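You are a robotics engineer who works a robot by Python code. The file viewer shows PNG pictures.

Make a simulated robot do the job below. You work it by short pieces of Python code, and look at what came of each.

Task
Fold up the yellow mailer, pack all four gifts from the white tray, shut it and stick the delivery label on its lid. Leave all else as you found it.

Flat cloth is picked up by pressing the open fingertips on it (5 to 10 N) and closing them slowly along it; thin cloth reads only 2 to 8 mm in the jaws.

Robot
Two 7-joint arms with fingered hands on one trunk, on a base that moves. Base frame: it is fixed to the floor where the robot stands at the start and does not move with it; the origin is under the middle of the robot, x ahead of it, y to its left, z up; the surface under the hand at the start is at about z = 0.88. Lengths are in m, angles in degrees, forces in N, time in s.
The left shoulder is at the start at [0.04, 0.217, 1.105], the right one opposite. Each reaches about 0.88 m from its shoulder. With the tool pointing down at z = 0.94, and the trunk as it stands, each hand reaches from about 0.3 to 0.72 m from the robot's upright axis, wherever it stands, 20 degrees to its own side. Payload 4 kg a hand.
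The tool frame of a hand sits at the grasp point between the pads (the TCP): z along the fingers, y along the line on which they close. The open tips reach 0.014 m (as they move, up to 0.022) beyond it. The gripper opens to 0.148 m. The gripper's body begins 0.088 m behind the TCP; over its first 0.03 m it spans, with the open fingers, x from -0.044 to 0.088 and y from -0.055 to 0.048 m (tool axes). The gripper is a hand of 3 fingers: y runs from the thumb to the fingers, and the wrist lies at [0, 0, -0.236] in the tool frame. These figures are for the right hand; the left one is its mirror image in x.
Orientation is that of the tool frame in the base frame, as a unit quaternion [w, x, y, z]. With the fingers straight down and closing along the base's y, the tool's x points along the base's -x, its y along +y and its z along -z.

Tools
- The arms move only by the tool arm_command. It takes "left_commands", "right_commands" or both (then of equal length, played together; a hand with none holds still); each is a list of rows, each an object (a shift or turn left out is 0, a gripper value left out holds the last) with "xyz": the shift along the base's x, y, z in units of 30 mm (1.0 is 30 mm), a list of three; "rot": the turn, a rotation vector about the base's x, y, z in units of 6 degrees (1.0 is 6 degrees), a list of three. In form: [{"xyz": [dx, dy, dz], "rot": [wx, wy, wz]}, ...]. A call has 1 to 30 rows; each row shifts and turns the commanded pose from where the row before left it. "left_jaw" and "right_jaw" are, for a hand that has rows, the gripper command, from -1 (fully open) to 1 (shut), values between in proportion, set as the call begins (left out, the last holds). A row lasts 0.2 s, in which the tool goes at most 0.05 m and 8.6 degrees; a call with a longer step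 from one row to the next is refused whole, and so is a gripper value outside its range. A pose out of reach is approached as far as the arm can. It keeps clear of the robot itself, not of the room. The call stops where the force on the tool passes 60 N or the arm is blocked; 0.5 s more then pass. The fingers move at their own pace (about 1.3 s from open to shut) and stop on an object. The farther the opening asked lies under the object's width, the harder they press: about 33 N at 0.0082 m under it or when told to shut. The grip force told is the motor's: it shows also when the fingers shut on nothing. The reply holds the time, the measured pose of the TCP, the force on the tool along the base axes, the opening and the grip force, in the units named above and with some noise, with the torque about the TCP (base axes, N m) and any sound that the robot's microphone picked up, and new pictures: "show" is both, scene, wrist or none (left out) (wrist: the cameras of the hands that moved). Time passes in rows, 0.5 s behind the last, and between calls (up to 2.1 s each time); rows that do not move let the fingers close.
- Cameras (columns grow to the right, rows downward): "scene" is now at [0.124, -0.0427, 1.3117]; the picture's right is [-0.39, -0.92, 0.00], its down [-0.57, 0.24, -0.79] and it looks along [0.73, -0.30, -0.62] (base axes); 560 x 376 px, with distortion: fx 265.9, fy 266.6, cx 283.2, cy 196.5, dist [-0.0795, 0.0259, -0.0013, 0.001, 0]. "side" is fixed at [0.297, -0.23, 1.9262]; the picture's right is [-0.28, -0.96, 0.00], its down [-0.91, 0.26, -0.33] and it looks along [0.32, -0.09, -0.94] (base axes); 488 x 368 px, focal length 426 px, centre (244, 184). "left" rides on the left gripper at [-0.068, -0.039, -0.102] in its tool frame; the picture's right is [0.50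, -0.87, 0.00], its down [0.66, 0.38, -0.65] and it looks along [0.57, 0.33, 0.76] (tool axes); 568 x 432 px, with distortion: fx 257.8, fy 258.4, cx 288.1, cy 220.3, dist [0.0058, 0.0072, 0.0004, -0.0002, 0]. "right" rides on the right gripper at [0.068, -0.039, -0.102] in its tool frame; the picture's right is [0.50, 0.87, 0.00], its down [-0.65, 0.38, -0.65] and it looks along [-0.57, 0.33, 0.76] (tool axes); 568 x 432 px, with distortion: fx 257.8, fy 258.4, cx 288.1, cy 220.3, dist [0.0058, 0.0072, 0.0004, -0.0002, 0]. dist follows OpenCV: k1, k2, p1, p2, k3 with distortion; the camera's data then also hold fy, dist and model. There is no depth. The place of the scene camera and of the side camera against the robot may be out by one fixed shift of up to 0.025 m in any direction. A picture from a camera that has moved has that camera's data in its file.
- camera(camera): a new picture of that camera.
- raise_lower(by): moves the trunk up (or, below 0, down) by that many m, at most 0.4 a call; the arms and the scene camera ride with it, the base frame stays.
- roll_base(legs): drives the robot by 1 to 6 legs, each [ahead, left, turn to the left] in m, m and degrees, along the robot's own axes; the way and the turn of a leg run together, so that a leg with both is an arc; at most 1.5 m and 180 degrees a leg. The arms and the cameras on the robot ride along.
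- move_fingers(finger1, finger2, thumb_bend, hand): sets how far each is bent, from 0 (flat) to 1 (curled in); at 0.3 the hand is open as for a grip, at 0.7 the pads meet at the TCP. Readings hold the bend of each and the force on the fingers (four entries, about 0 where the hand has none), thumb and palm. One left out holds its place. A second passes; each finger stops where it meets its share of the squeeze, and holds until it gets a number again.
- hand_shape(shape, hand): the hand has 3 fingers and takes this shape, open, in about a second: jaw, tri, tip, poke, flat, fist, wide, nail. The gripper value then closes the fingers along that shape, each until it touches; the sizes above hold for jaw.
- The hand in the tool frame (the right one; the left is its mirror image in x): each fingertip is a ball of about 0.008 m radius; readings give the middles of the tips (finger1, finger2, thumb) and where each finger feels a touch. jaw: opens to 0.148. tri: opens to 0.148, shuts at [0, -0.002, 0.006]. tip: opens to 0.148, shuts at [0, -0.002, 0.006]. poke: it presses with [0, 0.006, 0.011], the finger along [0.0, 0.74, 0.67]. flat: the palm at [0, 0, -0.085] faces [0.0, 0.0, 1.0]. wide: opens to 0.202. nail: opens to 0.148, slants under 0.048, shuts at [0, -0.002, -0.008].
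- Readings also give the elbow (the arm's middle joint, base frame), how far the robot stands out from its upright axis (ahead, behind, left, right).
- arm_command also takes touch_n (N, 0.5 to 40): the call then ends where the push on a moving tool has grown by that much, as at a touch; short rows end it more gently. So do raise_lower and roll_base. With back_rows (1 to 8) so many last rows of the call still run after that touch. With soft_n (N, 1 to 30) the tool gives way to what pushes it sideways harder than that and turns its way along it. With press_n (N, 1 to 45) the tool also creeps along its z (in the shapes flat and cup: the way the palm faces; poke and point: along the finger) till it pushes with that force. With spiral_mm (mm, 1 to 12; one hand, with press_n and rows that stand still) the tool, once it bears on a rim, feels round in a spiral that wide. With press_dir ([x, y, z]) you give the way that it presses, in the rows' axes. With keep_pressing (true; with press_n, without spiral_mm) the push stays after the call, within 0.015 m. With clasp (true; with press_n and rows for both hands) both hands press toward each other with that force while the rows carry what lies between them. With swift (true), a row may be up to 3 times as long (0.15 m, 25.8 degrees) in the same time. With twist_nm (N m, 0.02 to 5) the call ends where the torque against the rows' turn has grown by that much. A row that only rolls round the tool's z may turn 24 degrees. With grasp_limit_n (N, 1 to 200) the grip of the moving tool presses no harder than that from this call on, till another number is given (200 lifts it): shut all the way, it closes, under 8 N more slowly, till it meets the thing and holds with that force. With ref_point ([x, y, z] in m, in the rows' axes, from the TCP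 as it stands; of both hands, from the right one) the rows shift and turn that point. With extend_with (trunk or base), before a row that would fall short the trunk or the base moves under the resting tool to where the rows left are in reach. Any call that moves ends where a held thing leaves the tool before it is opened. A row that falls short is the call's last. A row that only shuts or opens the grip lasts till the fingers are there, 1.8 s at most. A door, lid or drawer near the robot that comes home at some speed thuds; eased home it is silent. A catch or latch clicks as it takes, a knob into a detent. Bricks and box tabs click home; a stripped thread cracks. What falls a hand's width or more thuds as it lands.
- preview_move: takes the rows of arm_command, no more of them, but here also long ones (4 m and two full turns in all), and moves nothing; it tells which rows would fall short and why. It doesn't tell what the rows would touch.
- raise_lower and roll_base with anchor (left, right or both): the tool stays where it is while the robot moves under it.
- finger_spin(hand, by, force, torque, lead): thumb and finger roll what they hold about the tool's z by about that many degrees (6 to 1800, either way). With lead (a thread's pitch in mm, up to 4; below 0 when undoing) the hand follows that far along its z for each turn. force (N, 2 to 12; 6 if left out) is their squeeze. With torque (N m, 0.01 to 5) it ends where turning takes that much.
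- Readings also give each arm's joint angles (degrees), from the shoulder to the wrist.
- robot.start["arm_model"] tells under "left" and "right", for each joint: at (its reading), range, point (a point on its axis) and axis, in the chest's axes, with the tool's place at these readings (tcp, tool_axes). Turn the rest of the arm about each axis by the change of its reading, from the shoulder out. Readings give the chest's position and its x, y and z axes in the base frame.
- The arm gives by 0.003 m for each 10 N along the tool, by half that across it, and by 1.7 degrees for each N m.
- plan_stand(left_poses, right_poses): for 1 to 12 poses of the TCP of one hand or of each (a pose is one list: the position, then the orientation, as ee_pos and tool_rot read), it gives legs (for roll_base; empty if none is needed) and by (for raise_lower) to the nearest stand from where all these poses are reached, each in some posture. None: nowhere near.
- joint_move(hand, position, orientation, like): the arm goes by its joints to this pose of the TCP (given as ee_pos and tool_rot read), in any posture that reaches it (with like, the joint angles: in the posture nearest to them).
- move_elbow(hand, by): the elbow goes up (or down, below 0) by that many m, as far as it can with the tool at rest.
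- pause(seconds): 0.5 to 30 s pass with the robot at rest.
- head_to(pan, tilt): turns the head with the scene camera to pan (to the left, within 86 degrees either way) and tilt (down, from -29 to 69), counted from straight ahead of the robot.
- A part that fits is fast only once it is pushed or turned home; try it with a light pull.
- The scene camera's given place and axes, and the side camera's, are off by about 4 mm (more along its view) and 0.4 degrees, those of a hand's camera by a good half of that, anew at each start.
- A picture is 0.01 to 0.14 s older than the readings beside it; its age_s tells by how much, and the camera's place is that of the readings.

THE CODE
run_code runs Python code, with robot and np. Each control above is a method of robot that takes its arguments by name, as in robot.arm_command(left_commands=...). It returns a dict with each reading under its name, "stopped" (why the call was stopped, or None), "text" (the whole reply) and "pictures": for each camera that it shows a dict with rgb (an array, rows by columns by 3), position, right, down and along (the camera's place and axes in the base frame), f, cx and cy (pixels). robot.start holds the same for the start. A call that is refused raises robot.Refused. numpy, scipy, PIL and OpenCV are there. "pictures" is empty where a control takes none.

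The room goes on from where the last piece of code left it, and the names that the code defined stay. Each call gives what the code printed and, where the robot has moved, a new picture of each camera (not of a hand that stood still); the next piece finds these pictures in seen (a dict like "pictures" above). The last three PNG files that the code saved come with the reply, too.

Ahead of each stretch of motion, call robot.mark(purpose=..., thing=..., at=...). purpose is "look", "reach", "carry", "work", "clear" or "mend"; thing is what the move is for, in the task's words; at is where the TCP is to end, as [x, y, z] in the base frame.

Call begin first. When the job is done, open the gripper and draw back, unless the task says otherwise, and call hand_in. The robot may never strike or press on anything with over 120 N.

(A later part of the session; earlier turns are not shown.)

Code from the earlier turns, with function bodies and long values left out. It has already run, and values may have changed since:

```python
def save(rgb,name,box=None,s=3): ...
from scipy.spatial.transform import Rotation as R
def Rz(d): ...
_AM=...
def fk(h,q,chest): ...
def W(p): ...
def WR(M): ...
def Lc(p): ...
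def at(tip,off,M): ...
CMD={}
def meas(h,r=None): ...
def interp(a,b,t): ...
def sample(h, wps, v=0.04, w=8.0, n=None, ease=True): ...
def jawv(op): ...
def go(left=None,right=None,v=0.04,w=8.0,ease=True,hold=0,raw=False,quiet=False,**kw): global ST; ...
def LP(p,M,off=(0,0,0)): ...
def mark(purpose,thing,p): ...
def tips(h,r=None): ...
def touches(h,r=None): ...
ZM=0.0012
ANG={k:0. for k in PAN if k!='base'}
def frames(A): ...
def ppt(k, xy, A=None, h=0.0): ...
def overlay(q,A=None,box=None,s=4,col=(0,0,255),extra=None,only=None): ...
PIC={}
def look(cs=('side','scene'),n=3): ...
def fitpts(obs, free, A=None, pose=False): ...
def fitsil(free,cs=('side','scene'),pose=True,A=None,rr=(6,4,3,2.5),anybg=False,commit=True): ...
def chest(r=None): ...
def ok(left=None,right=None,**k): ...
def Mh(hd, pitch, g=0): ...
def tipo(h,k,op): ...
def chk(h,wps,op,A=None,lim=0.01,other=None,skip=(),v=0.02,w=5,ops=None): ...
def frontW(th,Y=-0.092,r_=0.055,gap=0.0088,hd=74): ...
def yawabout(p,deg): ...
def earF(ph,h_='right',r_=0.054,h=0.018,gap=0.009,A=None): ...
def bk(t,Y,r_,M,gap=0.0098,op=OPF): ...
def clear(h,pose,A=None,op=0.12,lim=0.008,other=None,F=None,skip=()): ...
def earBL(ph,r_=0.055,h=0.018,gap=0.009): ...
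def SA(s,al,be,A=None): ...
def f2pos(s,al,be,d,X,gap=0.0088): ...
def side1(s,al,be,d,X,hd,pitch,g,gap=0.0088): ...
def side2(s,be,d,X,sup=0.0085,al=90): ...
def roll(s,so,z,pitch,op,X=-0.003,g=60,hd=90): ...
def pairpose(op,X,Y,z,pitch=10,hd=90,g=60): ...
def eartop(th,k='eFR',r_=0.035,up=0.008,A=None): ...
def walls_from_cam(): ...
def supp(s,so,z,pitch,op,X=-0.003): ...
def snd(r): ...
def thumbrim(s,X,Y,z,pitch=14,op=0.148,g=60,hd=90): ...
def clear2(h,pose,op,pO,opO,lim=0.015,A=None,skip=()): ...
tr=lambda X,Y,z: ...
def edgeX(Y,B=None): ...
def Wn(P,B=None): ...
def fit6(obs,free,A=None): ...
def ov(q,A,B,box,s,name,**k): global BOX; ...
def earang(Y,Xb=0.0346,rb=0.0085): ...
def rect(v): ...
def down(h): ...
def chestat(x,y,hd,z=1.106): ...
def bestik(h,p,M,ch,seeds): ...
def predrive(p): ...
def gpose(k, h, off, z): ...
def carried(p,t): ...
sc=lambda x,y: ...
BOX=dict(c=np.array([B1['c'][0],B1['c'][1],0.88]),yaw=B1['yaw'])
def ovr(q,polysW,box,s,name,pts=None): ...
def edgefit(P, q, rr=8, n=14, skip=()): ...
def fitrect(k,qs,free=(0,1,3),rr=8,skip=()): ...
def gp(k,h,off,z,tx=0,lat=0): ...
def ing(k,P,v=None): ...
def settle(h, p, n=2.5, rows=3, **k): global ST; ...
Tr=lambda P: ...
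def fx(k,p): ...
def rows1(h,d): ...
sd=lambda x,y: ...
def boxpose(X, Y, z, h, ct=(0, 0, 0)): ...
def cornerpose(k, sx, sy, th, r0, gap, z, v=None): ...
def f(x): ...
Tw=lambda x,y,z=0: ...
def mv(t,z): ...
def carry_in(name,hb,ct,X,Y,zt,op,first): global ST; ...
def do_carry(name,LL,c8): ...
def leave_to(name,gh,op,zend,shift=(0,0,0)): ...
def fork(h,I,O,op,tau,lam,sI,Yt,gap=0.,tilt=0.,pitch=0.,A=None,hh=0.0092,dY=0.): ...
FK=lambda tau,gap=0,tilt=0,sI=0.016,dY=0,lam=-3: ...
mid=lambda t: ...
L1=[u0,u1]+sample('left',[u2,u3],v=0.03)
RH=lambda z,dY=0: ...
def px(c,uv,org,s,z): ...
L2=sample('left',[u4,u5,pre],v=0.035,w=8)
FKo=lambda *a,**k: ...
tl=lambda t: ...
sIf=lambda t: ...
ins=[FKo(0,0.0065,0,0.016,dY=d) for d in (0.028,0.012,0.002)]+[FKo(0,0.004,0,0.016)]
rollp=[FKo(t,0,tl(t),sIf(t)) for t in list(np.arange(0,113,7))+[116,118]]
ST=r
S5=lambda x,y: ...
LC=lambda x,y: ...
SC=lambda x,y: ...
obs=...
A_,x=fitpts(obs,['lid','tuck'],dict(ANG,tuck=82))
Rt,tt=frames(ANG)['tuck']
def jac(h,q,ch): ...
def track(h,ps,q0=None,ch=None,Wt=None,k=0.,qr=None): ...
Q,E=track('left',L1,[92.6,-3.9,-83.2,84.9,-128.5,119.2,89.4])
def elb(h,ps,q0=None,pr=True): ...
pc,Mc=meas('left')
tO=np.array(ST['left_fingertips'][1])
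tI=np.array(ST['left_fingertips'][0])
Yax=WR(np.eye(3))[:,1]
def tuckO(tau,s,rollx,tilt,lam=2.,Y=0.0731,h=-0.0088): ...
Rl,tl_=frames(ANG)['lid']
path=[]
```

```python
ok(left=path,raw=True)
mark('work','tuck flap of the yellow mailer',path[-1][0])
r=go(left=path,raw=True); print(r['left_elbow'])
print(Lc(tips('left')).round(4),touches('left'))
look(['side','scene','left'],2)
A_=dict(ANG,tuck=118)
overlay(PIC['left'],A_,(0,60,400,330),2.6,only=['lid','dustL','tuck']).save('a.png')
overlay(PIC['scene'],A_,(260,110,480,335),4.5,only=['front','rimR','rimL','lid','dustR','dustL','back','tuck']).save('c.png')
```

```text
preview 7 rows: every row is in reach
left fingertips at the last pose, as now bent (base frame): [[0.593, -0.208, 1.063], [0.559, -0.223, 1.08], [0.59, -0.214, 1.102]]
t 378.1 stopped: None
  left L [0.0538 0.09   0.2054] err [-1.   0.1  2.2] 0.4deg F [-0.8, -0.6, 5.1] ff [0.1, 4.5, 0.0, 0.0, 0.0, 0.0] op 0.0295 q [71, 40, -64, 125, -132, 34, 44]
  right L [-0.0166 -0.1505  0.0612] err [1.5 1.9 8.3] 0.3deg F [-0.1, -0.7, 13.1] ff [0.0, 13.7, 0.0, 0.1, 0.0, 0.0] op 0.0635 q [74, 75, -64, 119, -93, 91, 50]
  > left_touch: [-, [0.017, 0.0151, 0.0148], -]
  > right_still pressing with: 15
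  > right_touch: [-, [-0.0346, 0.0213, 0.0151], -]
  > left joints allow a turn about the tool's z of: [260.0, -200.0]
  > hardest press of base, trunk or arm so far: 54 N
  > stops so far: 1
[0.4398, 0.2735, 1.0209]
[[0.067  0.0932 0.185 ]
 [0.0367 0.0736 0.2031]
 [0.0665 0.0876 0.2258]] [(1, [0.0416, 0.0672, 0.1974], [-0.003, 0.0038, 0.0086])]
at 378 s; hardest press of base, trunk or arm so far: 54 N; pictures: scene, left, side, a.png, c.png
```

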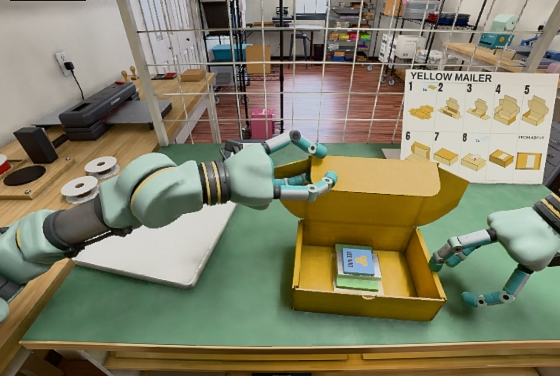

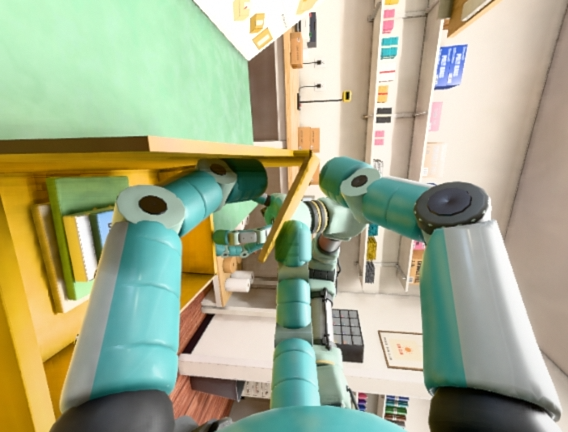

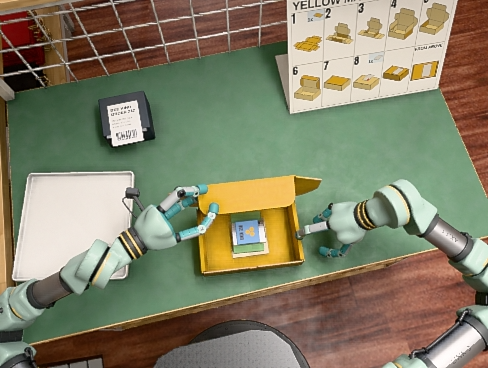

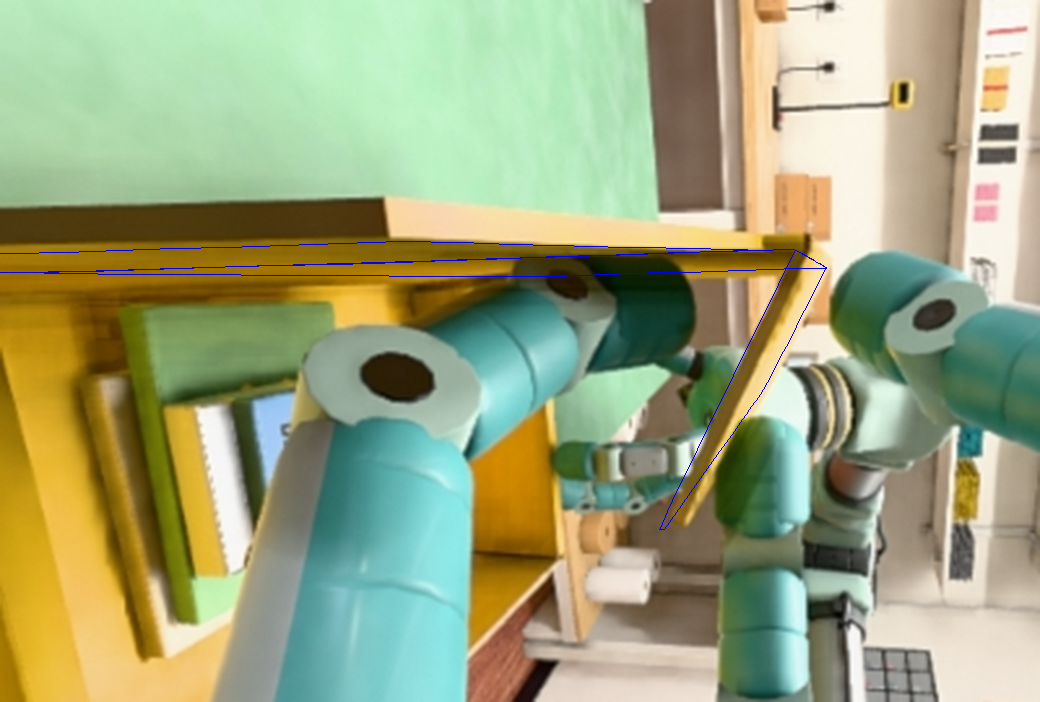

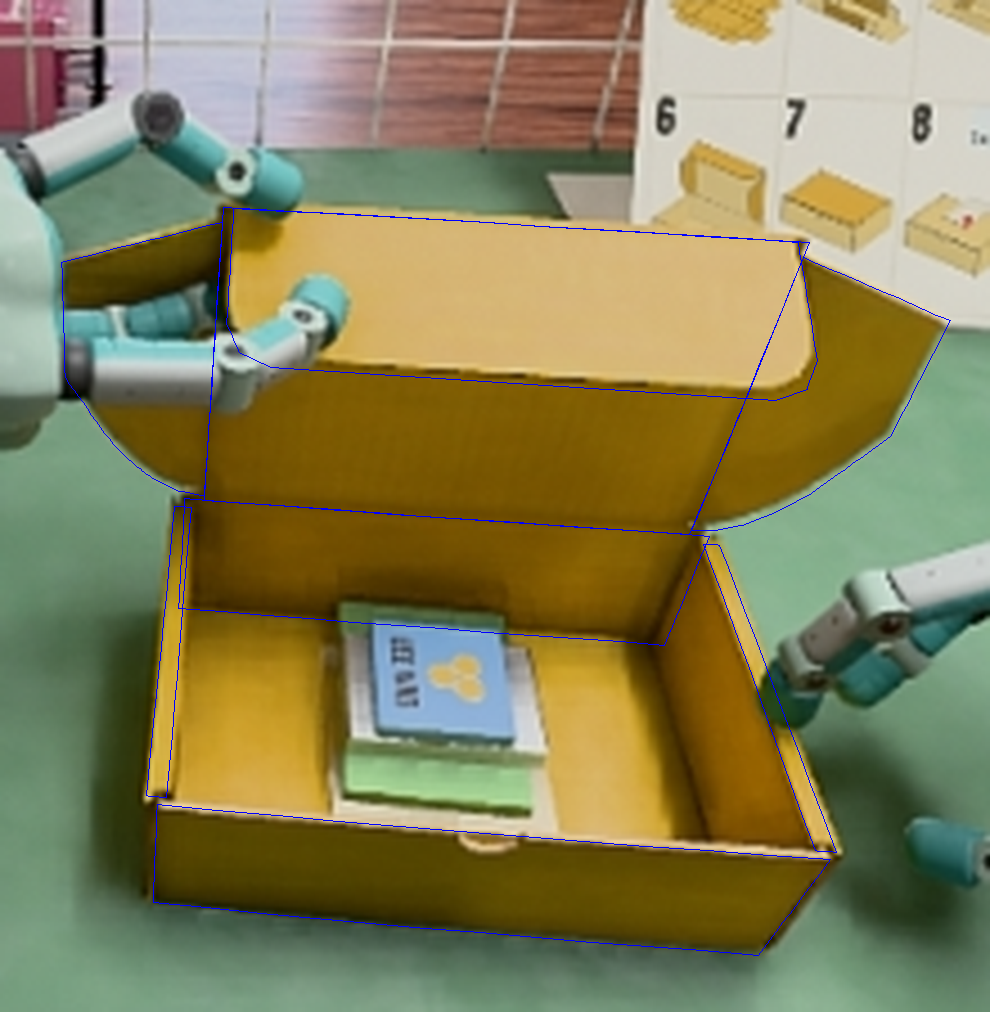

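```python
def flap(s,phi,lam,rho,op,u=0.075,pitch=30,tilt=0.,h=-0.0087,A=None):
    hand='left' if s>0 else 'right'; k='dustL' if s>0 else 'dustR'; A=dict(A or ANG,lid=lam); A[k]=phi
    M=Mh(-s*(90-tilt),pitch,0); want=np.array([-1.,0,0]); a=tipo(hand,'f2',op)*[1,1,0]; a/=np.linalg.norm(a)
    z=M[:,2]; e=want-z*(want@z); e/=np.linalg.norm(e); M=np.c_[e,np.cross(z,e),z]@np.c_[a,np.cross([0,0,1.],a),[0,0,1.]].T
    return LP(ppt(k,(0.1415+u,s*(0.1038+rho)),A,h),M,tipo(hand,'f2',op)),A
ANG.update(tuck=114,lid=1)
rel=[tuckO(t,s,rx,ti)[0] for t,s,rx,ti in ((108,0.0425,4,4.5),(97,0.044,0,3),(86,0.045,-3,2),(75,0.046,-9,1))]
f0=fork('left','f1','f2',0.03,66,1,0.016,0.089,0.004,20,10)[0]; f1_=fork('left','f1','f2',0.03,66,1,0.016,0.089,0.005,18,12,dY=0.035)[0]
print(np.degrees(R.from_matrix(f0[1]@rel[-1][1].T).magnitude()),Lc(f0[0]),Lc(rel[-1][0]))
for t in (60,66,72): print(t,clear('left',f0,dict(ANG,tuck=t),0.03,0.006),clear('left',f1_,dict(ANG,tuck=t),0.03,0.008))
st0,_=flap(1,0,1,0.051,0.062,h=-0.022)
m_=lambda t:interp(f1_,st0,t)[1]
w1=(W((0.085,0.175,0.235)),m_(0.35)); w2=(W((0.135,0.185,0.2)),m_(0.8))
print(Lc(f1_[0]),Lc(st0[0]))
c=CMD['left']; CMD['left']=f0; La=rel+[f0]+sample('left',[f1_],v=0.018,ease=False); CMD['left']=f1_
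chk('left',[w1,w2,st0],0.062,dict(ANG,tuck=66),lim=0.015); Lb=sample('left',[w1,w2,st0],v=0.035); CMD['left']=c
PH=[(0,1,0.051),(10,8,0.0505),(20,14,0.0495),(35,17,0.048),(50,17,0.046),(70,15,0.043),(90,13,0.040),(105,12,0.038)]
Lf=[flap(1,*x,0.062)[0] for x in PH]
Q,E=elb('left',La); Q,E=elb('left',Lb,Q[-1]); Q,E=elb('left',Lf,Q[-1]); Q,E=elb('left',[flap(1,158,12,0.034,0.022)[0]],Q[-1])
for x in PH:
    ps,A=flap(1,*x,0.062,A=dict(ANG,tuck=66)); print(x,clear('left',ps,A,0.062,0.008))
for x in ((120,12,0.0365,0.046),(140,12,0.035,0.034),(158,12,0.034,0.022)):
    ps,A=flap(1,*x,A=dict(ANG,tuck=66)); print(x,clear('left',ps,A,x[3],0.008))
```

```text
23.82929804857527 [0.0625 0.0916 0.2313] [0.0545 0.0886 0.2297]
60 {'f2m-tuck': 2, 'f2d-tuck': 0, 'f2T-tuck': 0} {'f2T-tuck': 7}
66 {'f1T-tuck': 5, 'f2d-tuck': 5, 'f2T-tuck': 5} {}
72 {'f1d-tuck': 4, 'f1T-tuck': 3} {}
[0.064  0.1263 0.2302] [0.1401 0.16   0.1462]
left 12 steps; near: {'f1m-dustL': (13, 0), 'f1d-dustL': (1, 1), 'f1T-dustL': (0, 1), 'f2d-dustL': (10, 9), 'f2T-dustL': (11, 9), 'f2m-dustL': (11, 11)}
left elbow min z 1.037 end [0.439 0.282 1.051] wrist min z 1.123 q end [76, 41, -60, 110, -83, 44, 39] limit margin 21 j 4 min|q6| 33
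left elbow min z 1.051 end [0.485 0.199 1.074] wrist min z 1.144 q end [82, 27, -66, 68, -79, 87, -55] limit margin 36 j 4 min|q6| 48
left elbow min z 1.049 end [0.471 0.224 1.05 ] wrist min z 1.135 q end [78, 31, -64, 93, -82, 73, -33] limit margin 50 j 4 min|q6| 73
left elbow min z 1.051 end [0.479 0.207 1.051] wrist min z 1.140 q end [78, 28, -65, 94, -84, 71, -29] limit margin 50 j 4 min|q6| 70
(0, 1, 0.051) {'f2m-dustL': 4, 'f2d-dustL': -4, 'f2T-dustL': 0}
(10, 8, 0.0505) {'f2m-dustL': 5, 'f2d-dustL': -1, 'f2T-dustL': 0}
(20, 14, 0.0495) {'f2m-dustL': 7, 'f2d-dustL': 0, 'f2T-dustL': 0}
(35, 17, 0.048) {'f2d-dustL': 1, 'f2T-dustL': 0}
(50, 17, 0.046) {'f2d-dustL': 2, 'f2T-dustL': 0}
(70, 15, 0.043) {'f2d-dustL': 3, 'f2T-dustL': 0}
(90, 13, 0.04) {'f2d-dustL': 3, 'f2T-dustL': 0}
(105, 12, 0.038) {'f2d-dustL': 3, 'f2T-dustL': 0}
(120, 12, 0.0365, 0.046) {'f1d-lid': 1, 'f1T-lid': -2, 'thd-lid': 6, 'thT-lid': 5, 'f1d-dustL': 1, 'f1T-dustL': -2, 'f2d-dustL': 3, 'f2T-dustL': 0}
(140, 12, 0.035, 0.034) {'f1d-lid': -3, 'f1T-lid': -4, 'thd-lid': 3, 'thT-lid': 2, 'f1d-dustL': -2, 'f1T-dustL': 2, 'f2d-dustL': 3, 'f2T-dustL': 0}
(158, 12, 0.034, 0.022) {'f1m-lid': 4, 'f1d-lid': -3, 'f1T-lid': -3, 'thd-lid': 2, 'thT-lid': 1, 'f1m-dustL': 4, 'f1d-dustL': 1, 'f1T-dustL': 4, 'f2d-dustL': 3, 'f2T-dustL': 0}
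at 378 s; hardest press of base, trunk or arm so far: 54 N; pictures: none, as the robot has not moved
```

```python
def flap(s,phi,lam,rho,op,u=0.075,pitch=30,tilt=0.,h=-0.0087,A=None):
    hand='left' if s>0 else 'right'; k='dustL' if s>0 else 'dustR'; A=dict(A or ANG,lid=lam); A[k]=phi
    M=Mh(-s*(90-tilt),pitch,0); want=frames(A)['lid'][0][:,2]; a=tipo(hand,'f2',op)*[1,1,0]; a/=np.linalg.norm(a)
    z=M[:,2]; up=frames(A)['lid'][0][:,0]; z=-s*np.array([0,1.,0])*np.cos(np.radians(pitch))-up*np.sin(np.radians(pitch)) if tilt is None else z
    e=want-z*(want@z); e/=np.linalg.norm(e); M=np.c_[e,np.cross(z,e),z]@np.c_[a,np.cross([0,0,1.],a),[0,0,1.]].T
    return LP(ppt(k,(0.1415+u,s*(0.1038+rho)),A,h),M,tipo(hand,'f2',op)),A
st0,_=flap(1,0,1,0.051,0.062,h=-0.022); m_=lambda t:interp(f1_,st0,t)[1]
w0=(W((0.07,0.155,0.248)),m_(0.15)); w1=(W((0.1,0.178,0.243)),m_(0.4)); w2=(W((0.14,0.18,0.2)),m_(0.8))
c=CMD['left']; CMD['left']=f0; La=rel+[f0]+sample('left',[f1_,w0],v=0.02,ease=False); chk('left',[f1_,w0],0.03,dict(ANG,tuck=66),lim=0.012); CMD['left']=w0
chk('left',[w1,w2,st0],0.062,dict(ANG,tuck=66),lim=0.015); CMD['left']=c
elb('left',La); ok(left=La,raw=True)
mark('clear','tuck flap of the yellow mailer',w0[0])
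r=go(left=La,raw=True); print(r['left_elbow'])
```

```text
left 4 steps; near: {'f1T-lid': (12, 0), 'f1d-tuck': (9, 0), 'f1T-tuck': (7, 0), 'f2d-tuck': (5, 0), 'f2T-tuck': (5, 0), 'f1T-dustL': (12, 0)}
left 10 steps; near: {'f1d-dustL': (13, 0), 'f1T-dustL': (13, 0), 'f2d-dustL': (10, 9), 'f2T-dustL': (14, 7), 'f2m-dustL': (11, 9)}
left elbow min z 1.037 end [0.438 0.285 1.061] wrist min z 1.123 q end [77, 42, -56, 104, -75, 55, 20] limit margin 21 j 4 min|q6| 33
preview 11 rows: every row is in reach
left fingertips at the last pose, as now bent (base frame): [[0.602, -0.148, 1.103], [0.586, -0.158, 1.138], [0.625, -0.154, 1.135]]
t 381.5 stopped: None
  left L [0.0702 0.1544 0.2481] err [ 0.1 -0.6  0.1] 0.5deg F [0.1, -0.2, 0.3] ff [0.0, 0.0, 0.1, 0.1, 0.0, 0.0] op 0.0295 q [78, 42, -57, 104, -74, 54, 20]
  right L [-0.0164 -0.1516  0.0631] err [ 1.5  0.8 10.2] 0.3deg F [-1.4, -1.0, 14.5] ff [0.0, 15.1, 0.0, 0.0, 0.0, 0.0] op 0.0636 q [74, 75, -64, 119, -93, 91, 50]
  > right_still pressing with: 15
  > right_touch: [-, [-0.034, 0.0213, 0.0152], -]
  > left joints allow a turn about the tool's z of: [190.0, -240.0]
  > hardest press of base, trunk or arm so far: 54 N
  > stops so far: 1
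[0.4401, 0.2857, 1.0656]
at 381 s; hardest press of base, trunk or arm so far: 54 N; pictures: scene, left, side
```

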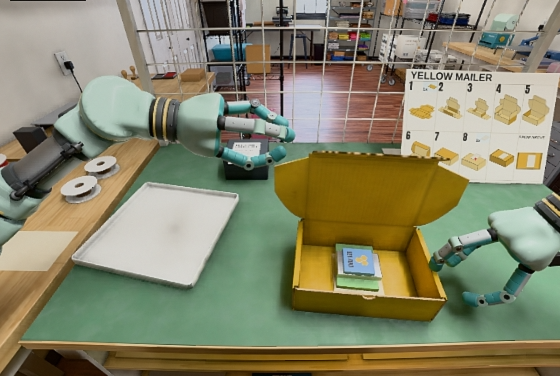

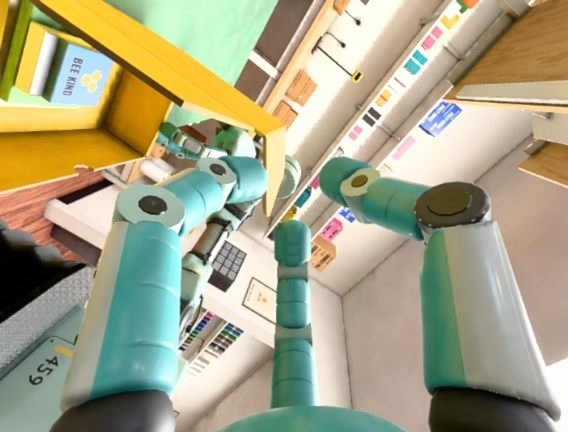

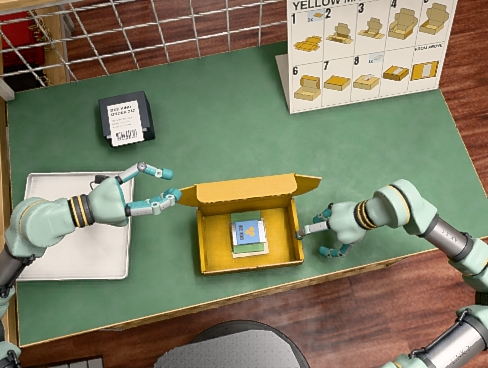

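```python
look(['side','scene','left'],3)
ANG.update(tuck=60,lid=0)
a,b=fitsil(['lid','dustR','dustL'])
overlay(PIC['left'],ANG,(0,0,350,260),3,only=['lid','dustL','tuck']).save('a.png')
overlay(PIC['side'],ANG,(150,140,370,290),5,only=['front','rimR','rimL','lid','dustR','dustL','back','tuck']).save('b.png')
overlay(PIC['scene'],ANG,(260,110,480,335),4.5,only=['front','rimR','rimL','lid','dustR','dustL','back','tuck']).save('c.png'); print(BOX)
```

```text
{'lid': '-1.6±0.1', 'dustR': '3.6±0.7', 'dustL': '-0.0±1.2', 'dx': '0.2±0.2', 'dy': '0.3±0.2', 'dyaw': '0.1±0.1'} [('side', 294), ('scene', 240)] rms 0.90
{'c': array([ 0.5084, -0.2871,  0.88  ]), 'yaw': np.float64(-9.79045411519424)}
at 381 s; hardest press of base, trunk or arm so far: 54 N; pictures: a.png, b.png, c.png
```

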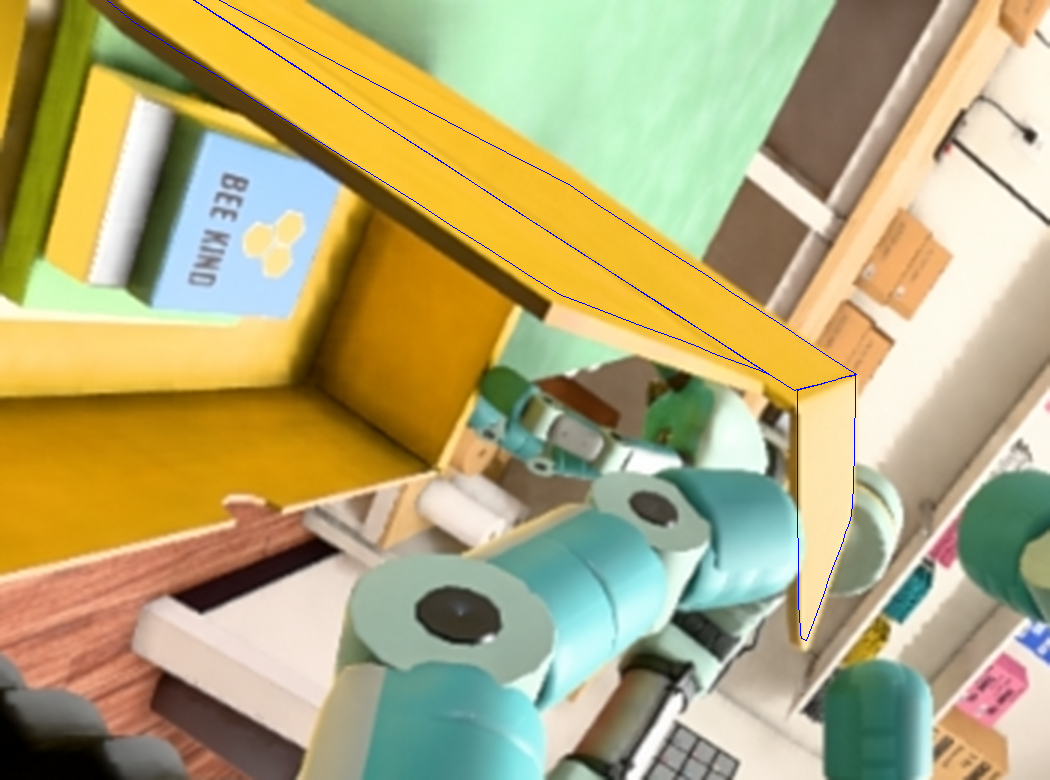

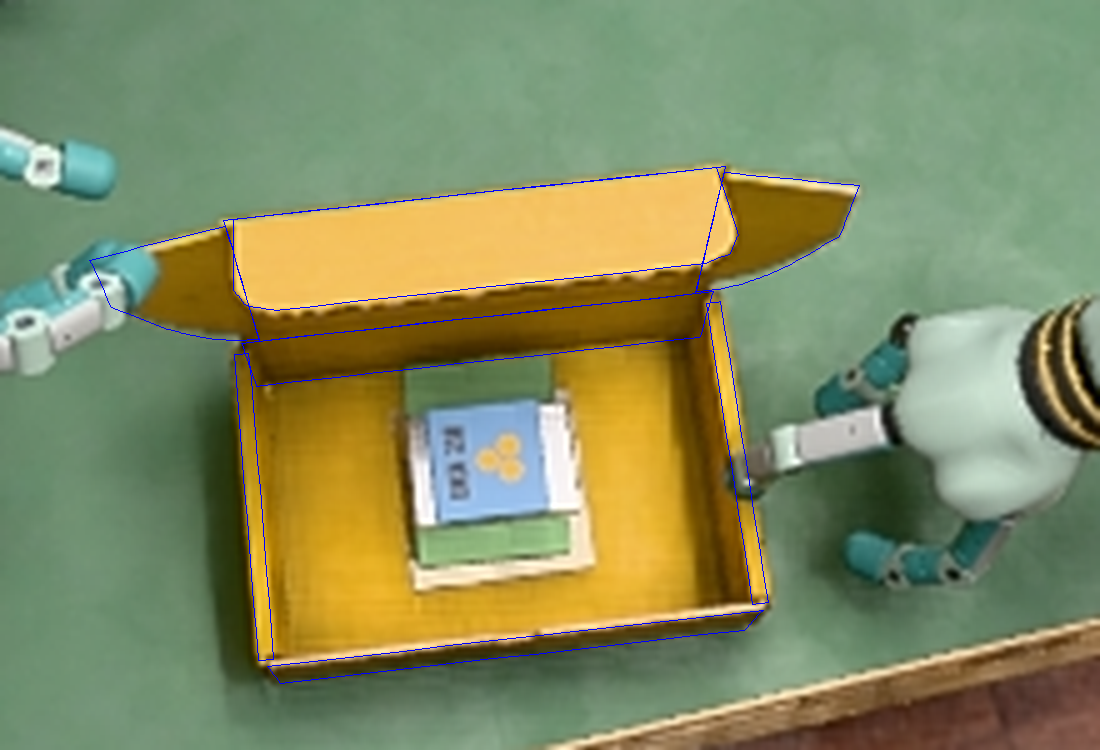

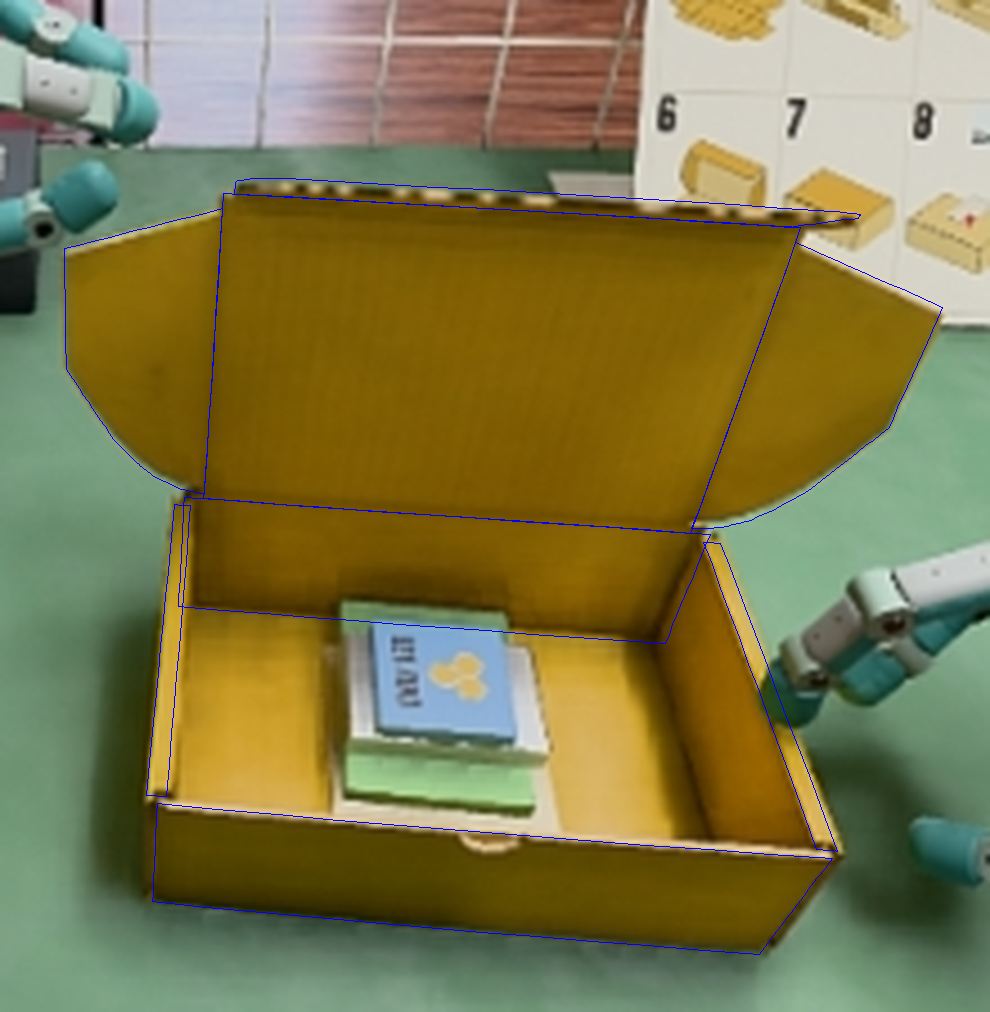

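```python
ANG.update(tuck=61)
st0,_=flap(1,0,-1.6,0.052,0.062,h=-0.02)
PH=[(2,0,0.052),(10,7,0.0515),(20,13,0.0505),(28,15.5,0.0497),(35,17,0.049),(43,17,0.048),(50,17,0.047)]
Lf=[flap(1,*x,0.062)[0] for x in PH]
chk('left',[w1,w2,st0],0.062,ANG,lim=0.012); Lb=sample('left',[w1,w2,st0],v=0.035,ease=False)
elb('left',Lb+Lf); ok(left=Lb+Lf,raw=True)
mark('work','left dust flap of the yellow mailer',Lf[-1][0])
r=go(left=Lb+Lf,raw=True,left_jaw=jawv(0.062)); print(r['left_elbow'])
print(Lc(tips('left')).round(4),touches('left'))
look(['side','scene','left'],2)
A_=dict(ANG,dustL=50,lid=17)
overlay(PIC['side'],A_,(150,140,370,290),5,only=['front','rimR','rimL','lid','dustR','dustL','back','tuck']).save('b.png')
overlay(PIC['scene'],A_,(260,110,480,335),4.5,only=['front','rimR','rimL','lid','dustR','dustL','back','tuck']).save('c.png')
```

```text
left 10 steps; near: {'f2d-dustL': (7, 7), 'f2T-dustL': (8, 7), 'f2m-dustL': (9, 9)}
left elbow min z 1.054 end [0.461 0.244 1.054] wrist min z 1.141 q end [78, 35, -63, 92, -80, 77, -50] limit margin 49 j 4 min|q6| 63
preview 13 rows: every row is in reach
left fingertips at the last pose, as now bent (base frame): [[0.615, -0.159, 1.005], [0.576, -0.159, 1.016], [0.603, -0.177, 1.039]]
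t 384.6 stopped: None
  left L [0.0673 0.1432 0.1439] err [ 0.6  1.5 -0.5] 0.6deg F [3.4, 4.7, 1.5] ff [0.1, 5.0, 0.0, 0.0, 0.0, 0.0] op 0.0619 q [78, 35, -63, 93, -80, 77, -50]
  right L [-0.0174 -0.1506  0.0619] err [1.1 2.3 9. ] 0.3deg F [-1.6, -1.3, 15.8] ff [0.1, 14.9, 0.0, 0.0, 0.0, 0.1] op 0.063 q [74, 76, -64, 119, -93, 91, 50]
  > left_touch: [-, [0.0403, 0.0183, 0.0089], -]
  > right_still pressing with: 15
  > right_touch: [-, [-0.033, 0.0212, 0.015], -]
  > left joints allow a turn about the tool's z of: [120.0, -280.0]
  > hardest press of base, trunk or arm so far: 54 N
  > stops so far: 1
[0.4618, 0.2467, 1.0549]
[[0.0943 0.1522 0.1168]
 [0.0306 0.1437 0.1333]
 [0.0792 0.1193 0.1734]] [(1, [0.0234, 0.1385, 0.1346], [0.008, -0.0014, 0.0039])]
at 385 s; hardest press of base, trunk or arm so far: 54 N; pictures: scene, left, side, b.png, c.png
```

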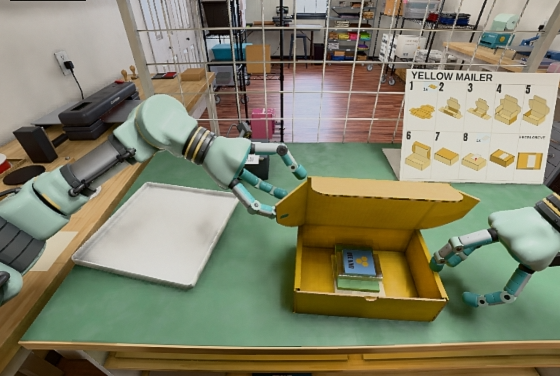

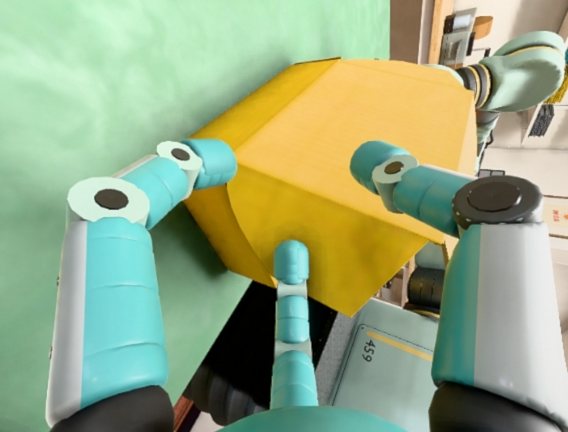

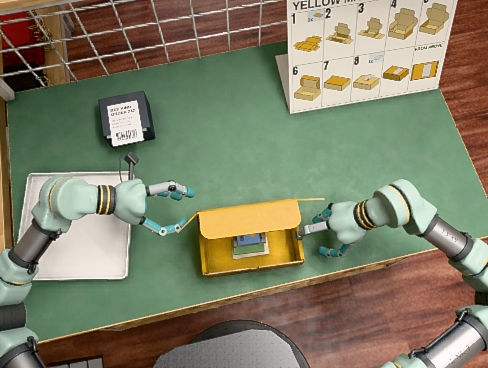

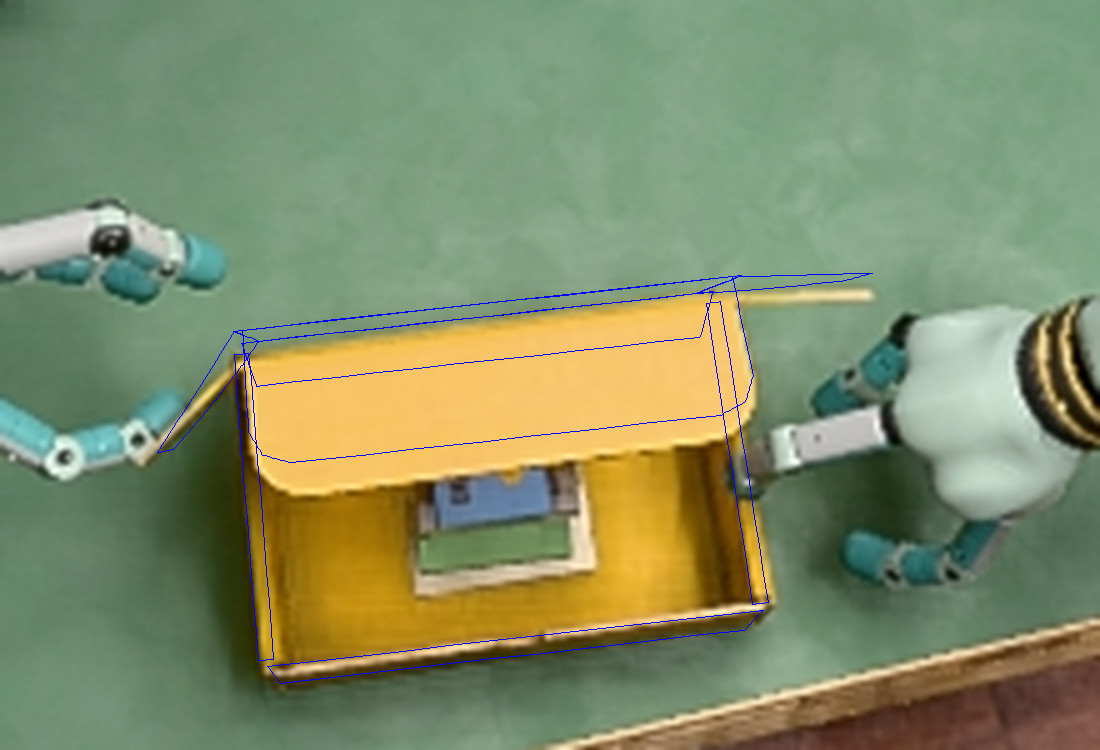

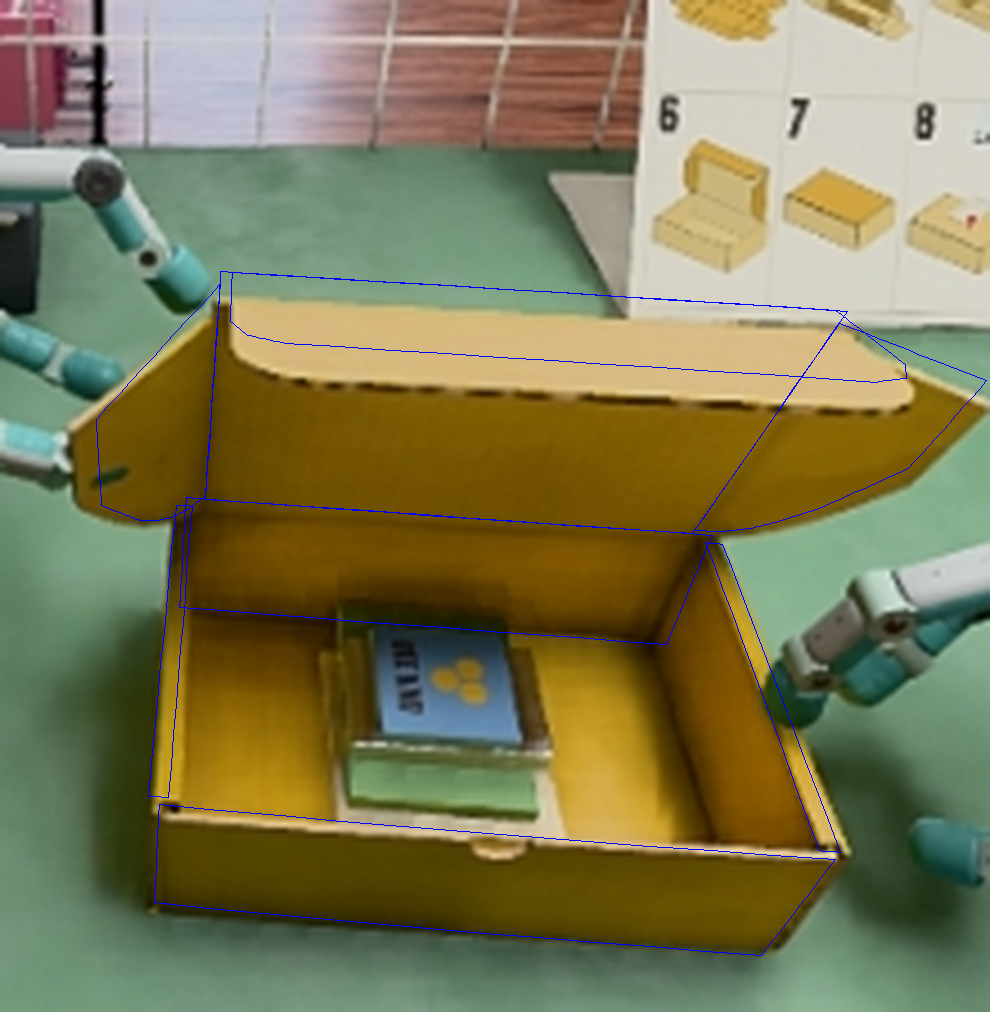

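```python
ANG.update(dustL=40,lid=21); BOX['yaw']+=0.8; BOX['c']=BOX['c']+[-0.002,-0.002,0]
a,b=fitsil(['lid','dustR','dustL'])
look(['left','scene'],5)
overlay(PIC['left'],ANG,(160,40,490,330),3.2,only=['lid','dustL','tuck','rimL','back','outL']).save('a.png')
save(PIC['left']['rgb'],'b.png',(170,110,330,300),5.5)
save(PIC['scene']['rgb'],'c.png',(265,170,345,250),12); print(BOX)
```

```text
{'lid': '19.6±0.1', 'dustR': '12.2±0.6', 'dustL': '39.9±0.9', 'dx': '-0.6±0.1', 'dy': '2.2±0.1', 'dyaw': '0.7±0.1'} [('side', 356), ('scene', 254)] rms 0.78
{'c': array([ 0.5058, -0.2869,  0.88  ]), 'yaw': np.float64(-8.27434596811257)}
at 385 s; hardest press of base, trunk or arm so far: 54 N; pictures: a.png, b.png, c.png
```

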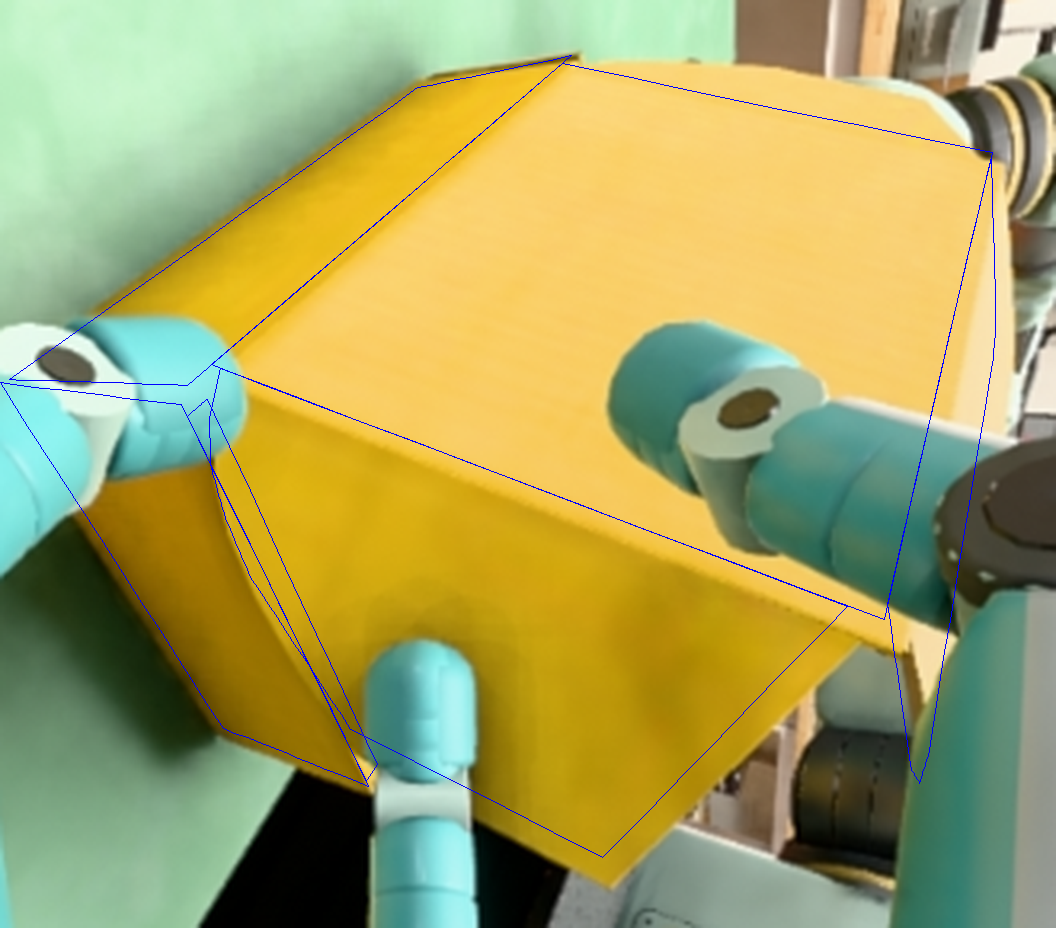

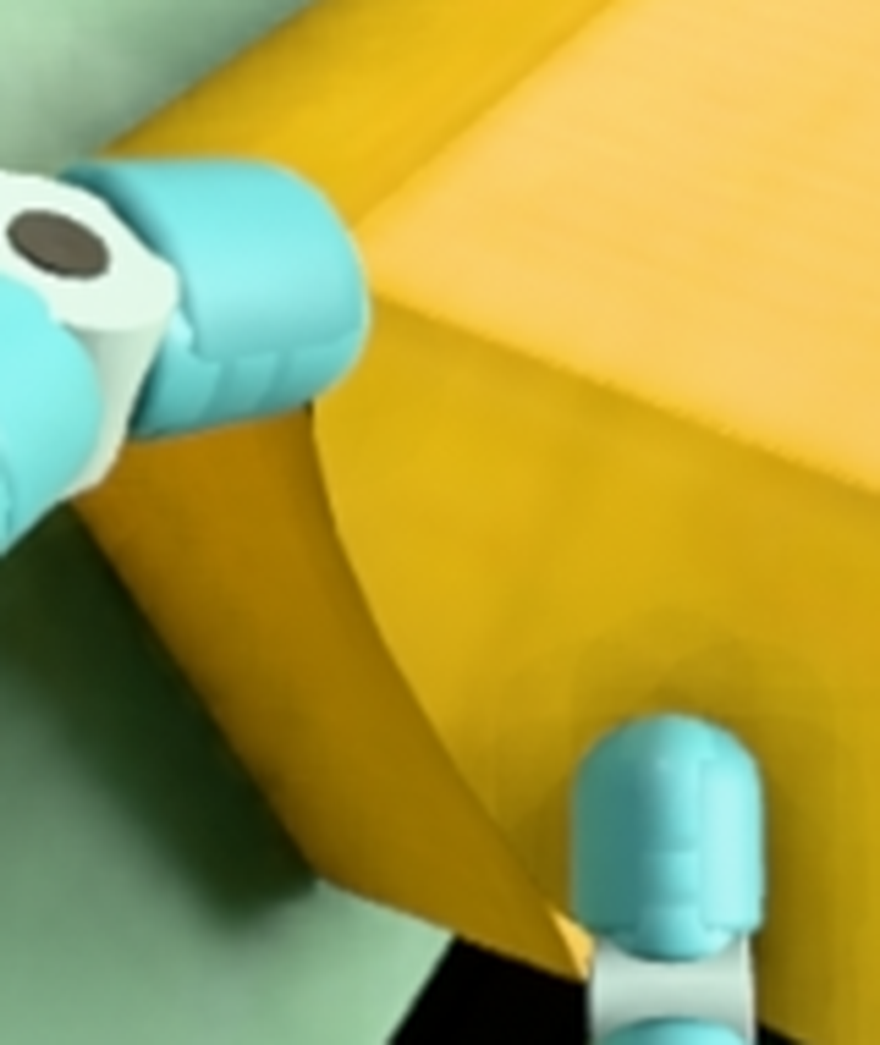

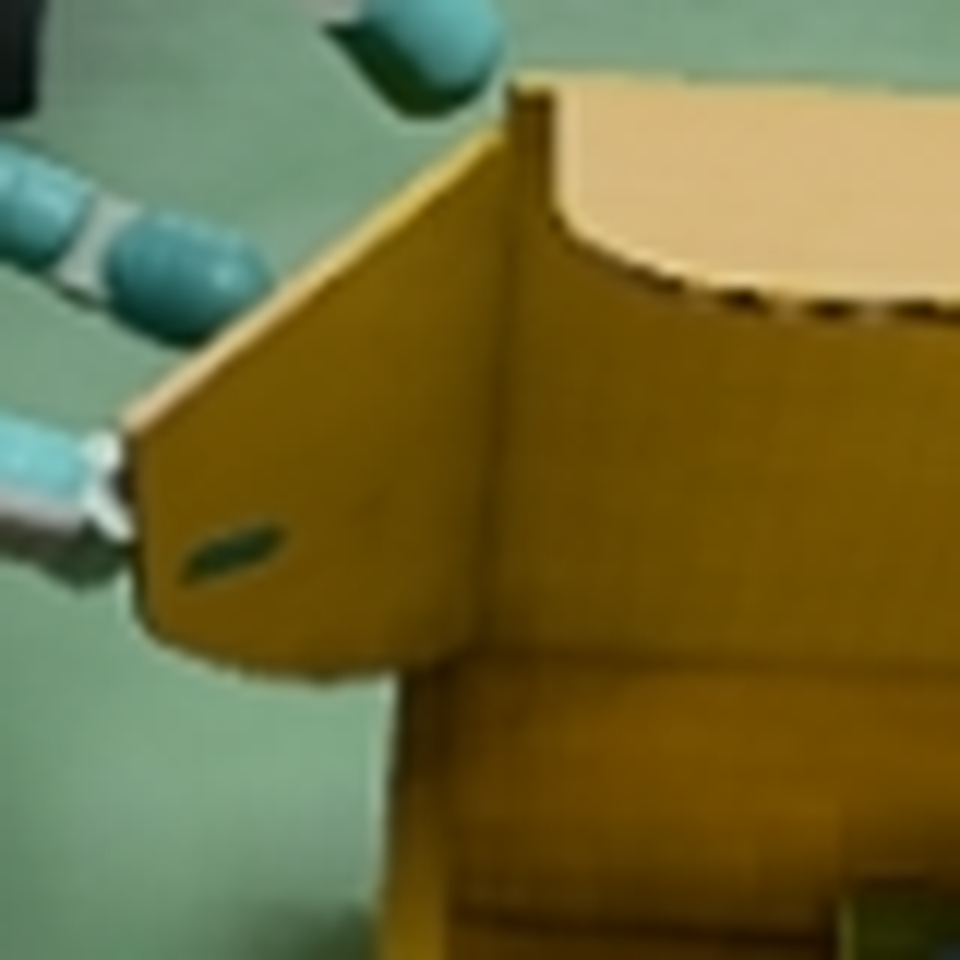

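```python
ANG.update(dustR=4,lid=20.5,dustL=39)
def inpanel(k,P,A=None):
    Rk,tk=frames(A or ANG)[k]; return (np.array(P)-tk)@Rk-[0,0,ZM]
print((inpanel('dustL',Lc(tips('left'))[1])-[0.1415,0.1038,0]).round(4),(inpanel('dustL',touches('left')[0][1])-[0.1415,0.1038,0]).round(4))
bk=[flap(1,*x,0.062,u=u)[0] for x,u in (((35,20.5,0.048),0.073),((32,20.5,0.048),0.064),((32,20.5,0.047),0.054),((33,20.5,0.0465),0.052))]
print([Lc(p[0]).round(4) for p in bk],Lc(CMD['left'][0]).round(4))
elb('left',bk); ok(left=bk,raw=True)
mark('mend','left dust flap of the yellow mailer',bk[-1][0])
r=go(left=bk,raw=True)
print((inpanel('dustL',Lc(tips('left'))[1])-[0.1415,0.1038,0]).round(4),touches('left'))
look(['side','scene','left'],2); a,b=fitsil(['lid','dustL'])
overlay(PIC['left'],ANG,(160,40,490,330),3.2,only=['lid','dustL','tuck','rimL','back','outL']).save('a.png')
overlay(PIC['side'],ANG,(150,140,370,290),5,only=['front','rimR','rimL','lid','dustR','dustL','back','tuck']).save('b.png')
```

```text
[ 0.0735  0.0419 -0.0104] [ 0.077   0.0423 -0.0021]
[array([0.0727, 0.1481, 0.1442]), array([0.0777, 0.1491, 0.1364]), array([0.0813, 0.1482, 0.127 ]), array([0.0814, 0.1475, 0.125 ])] [0.0733 0.14   0.1444]
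left elbow min z 1.042 end [0.458 0.248 1.042] wrist min z 1.123 q end [76, 36, -63, 91, -81, 76, -54] limit margin 50 j 4 min|q6| 75
preview 4 rows: every row is in reach
left fingertips at the last pose, as now bent (base frame): [[0.637, -0.15, 0.978], [0.573, -0.148, 0.992], [0.614, -0.179, 1.034]]
t 386.0 stopped: None
  left L [0.0814 0.1454 0.124 ] err [-0.3 -2.1 -1. ] 0.5deg F [2.1, 1.1, 2.5] ff [0.0, 1.9, 0.0, 0.0, 0.1, 0.0] op 0.0616 q [76, 36, -63, 92, -81, 76, -54]
  right L [-0.0191 -0.1516  0.0619] err [0.5 0.7 9. ] 0.3deg F [-1.1, -0.4, 15.3] ff [0.0, 15.1, 0.1, 0.0, 0.0, 0.1] op 0.063 q [74, 76, -64, 119, -93, 91, 50]
  > left_touch: [-, [0.042, 0.0193, 0.009], -]
  > right_still pressing with: 15
  > right_touch: [-, [-0.0336, 0.0208, 0.0146], -]
  > left joints allow a turn about the tool's z of: [110.0, -280.0]
  > hardest press of base, trunk or arm so far: 54 N
  > stops so far: 1
[ 0.0501  0.0432 -0.012 ] [(1, [0.0359, 0.142, 0.1123], [0.009, -0.0003, 0.0021])]
{'lid': '20.3±0.2', 'dustL': '34.9±1.1', 'dx': '-0.8±0.1', 'dy': '0.3±0.2', 'dyaw': '0.0±0.1'} [('side', 331), ('scene', 253)] rms 0.96
at 386 s; hardest press of base, trunk or arm so far: 54 N; pictures: scene, left, side, a.png, b.png
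```

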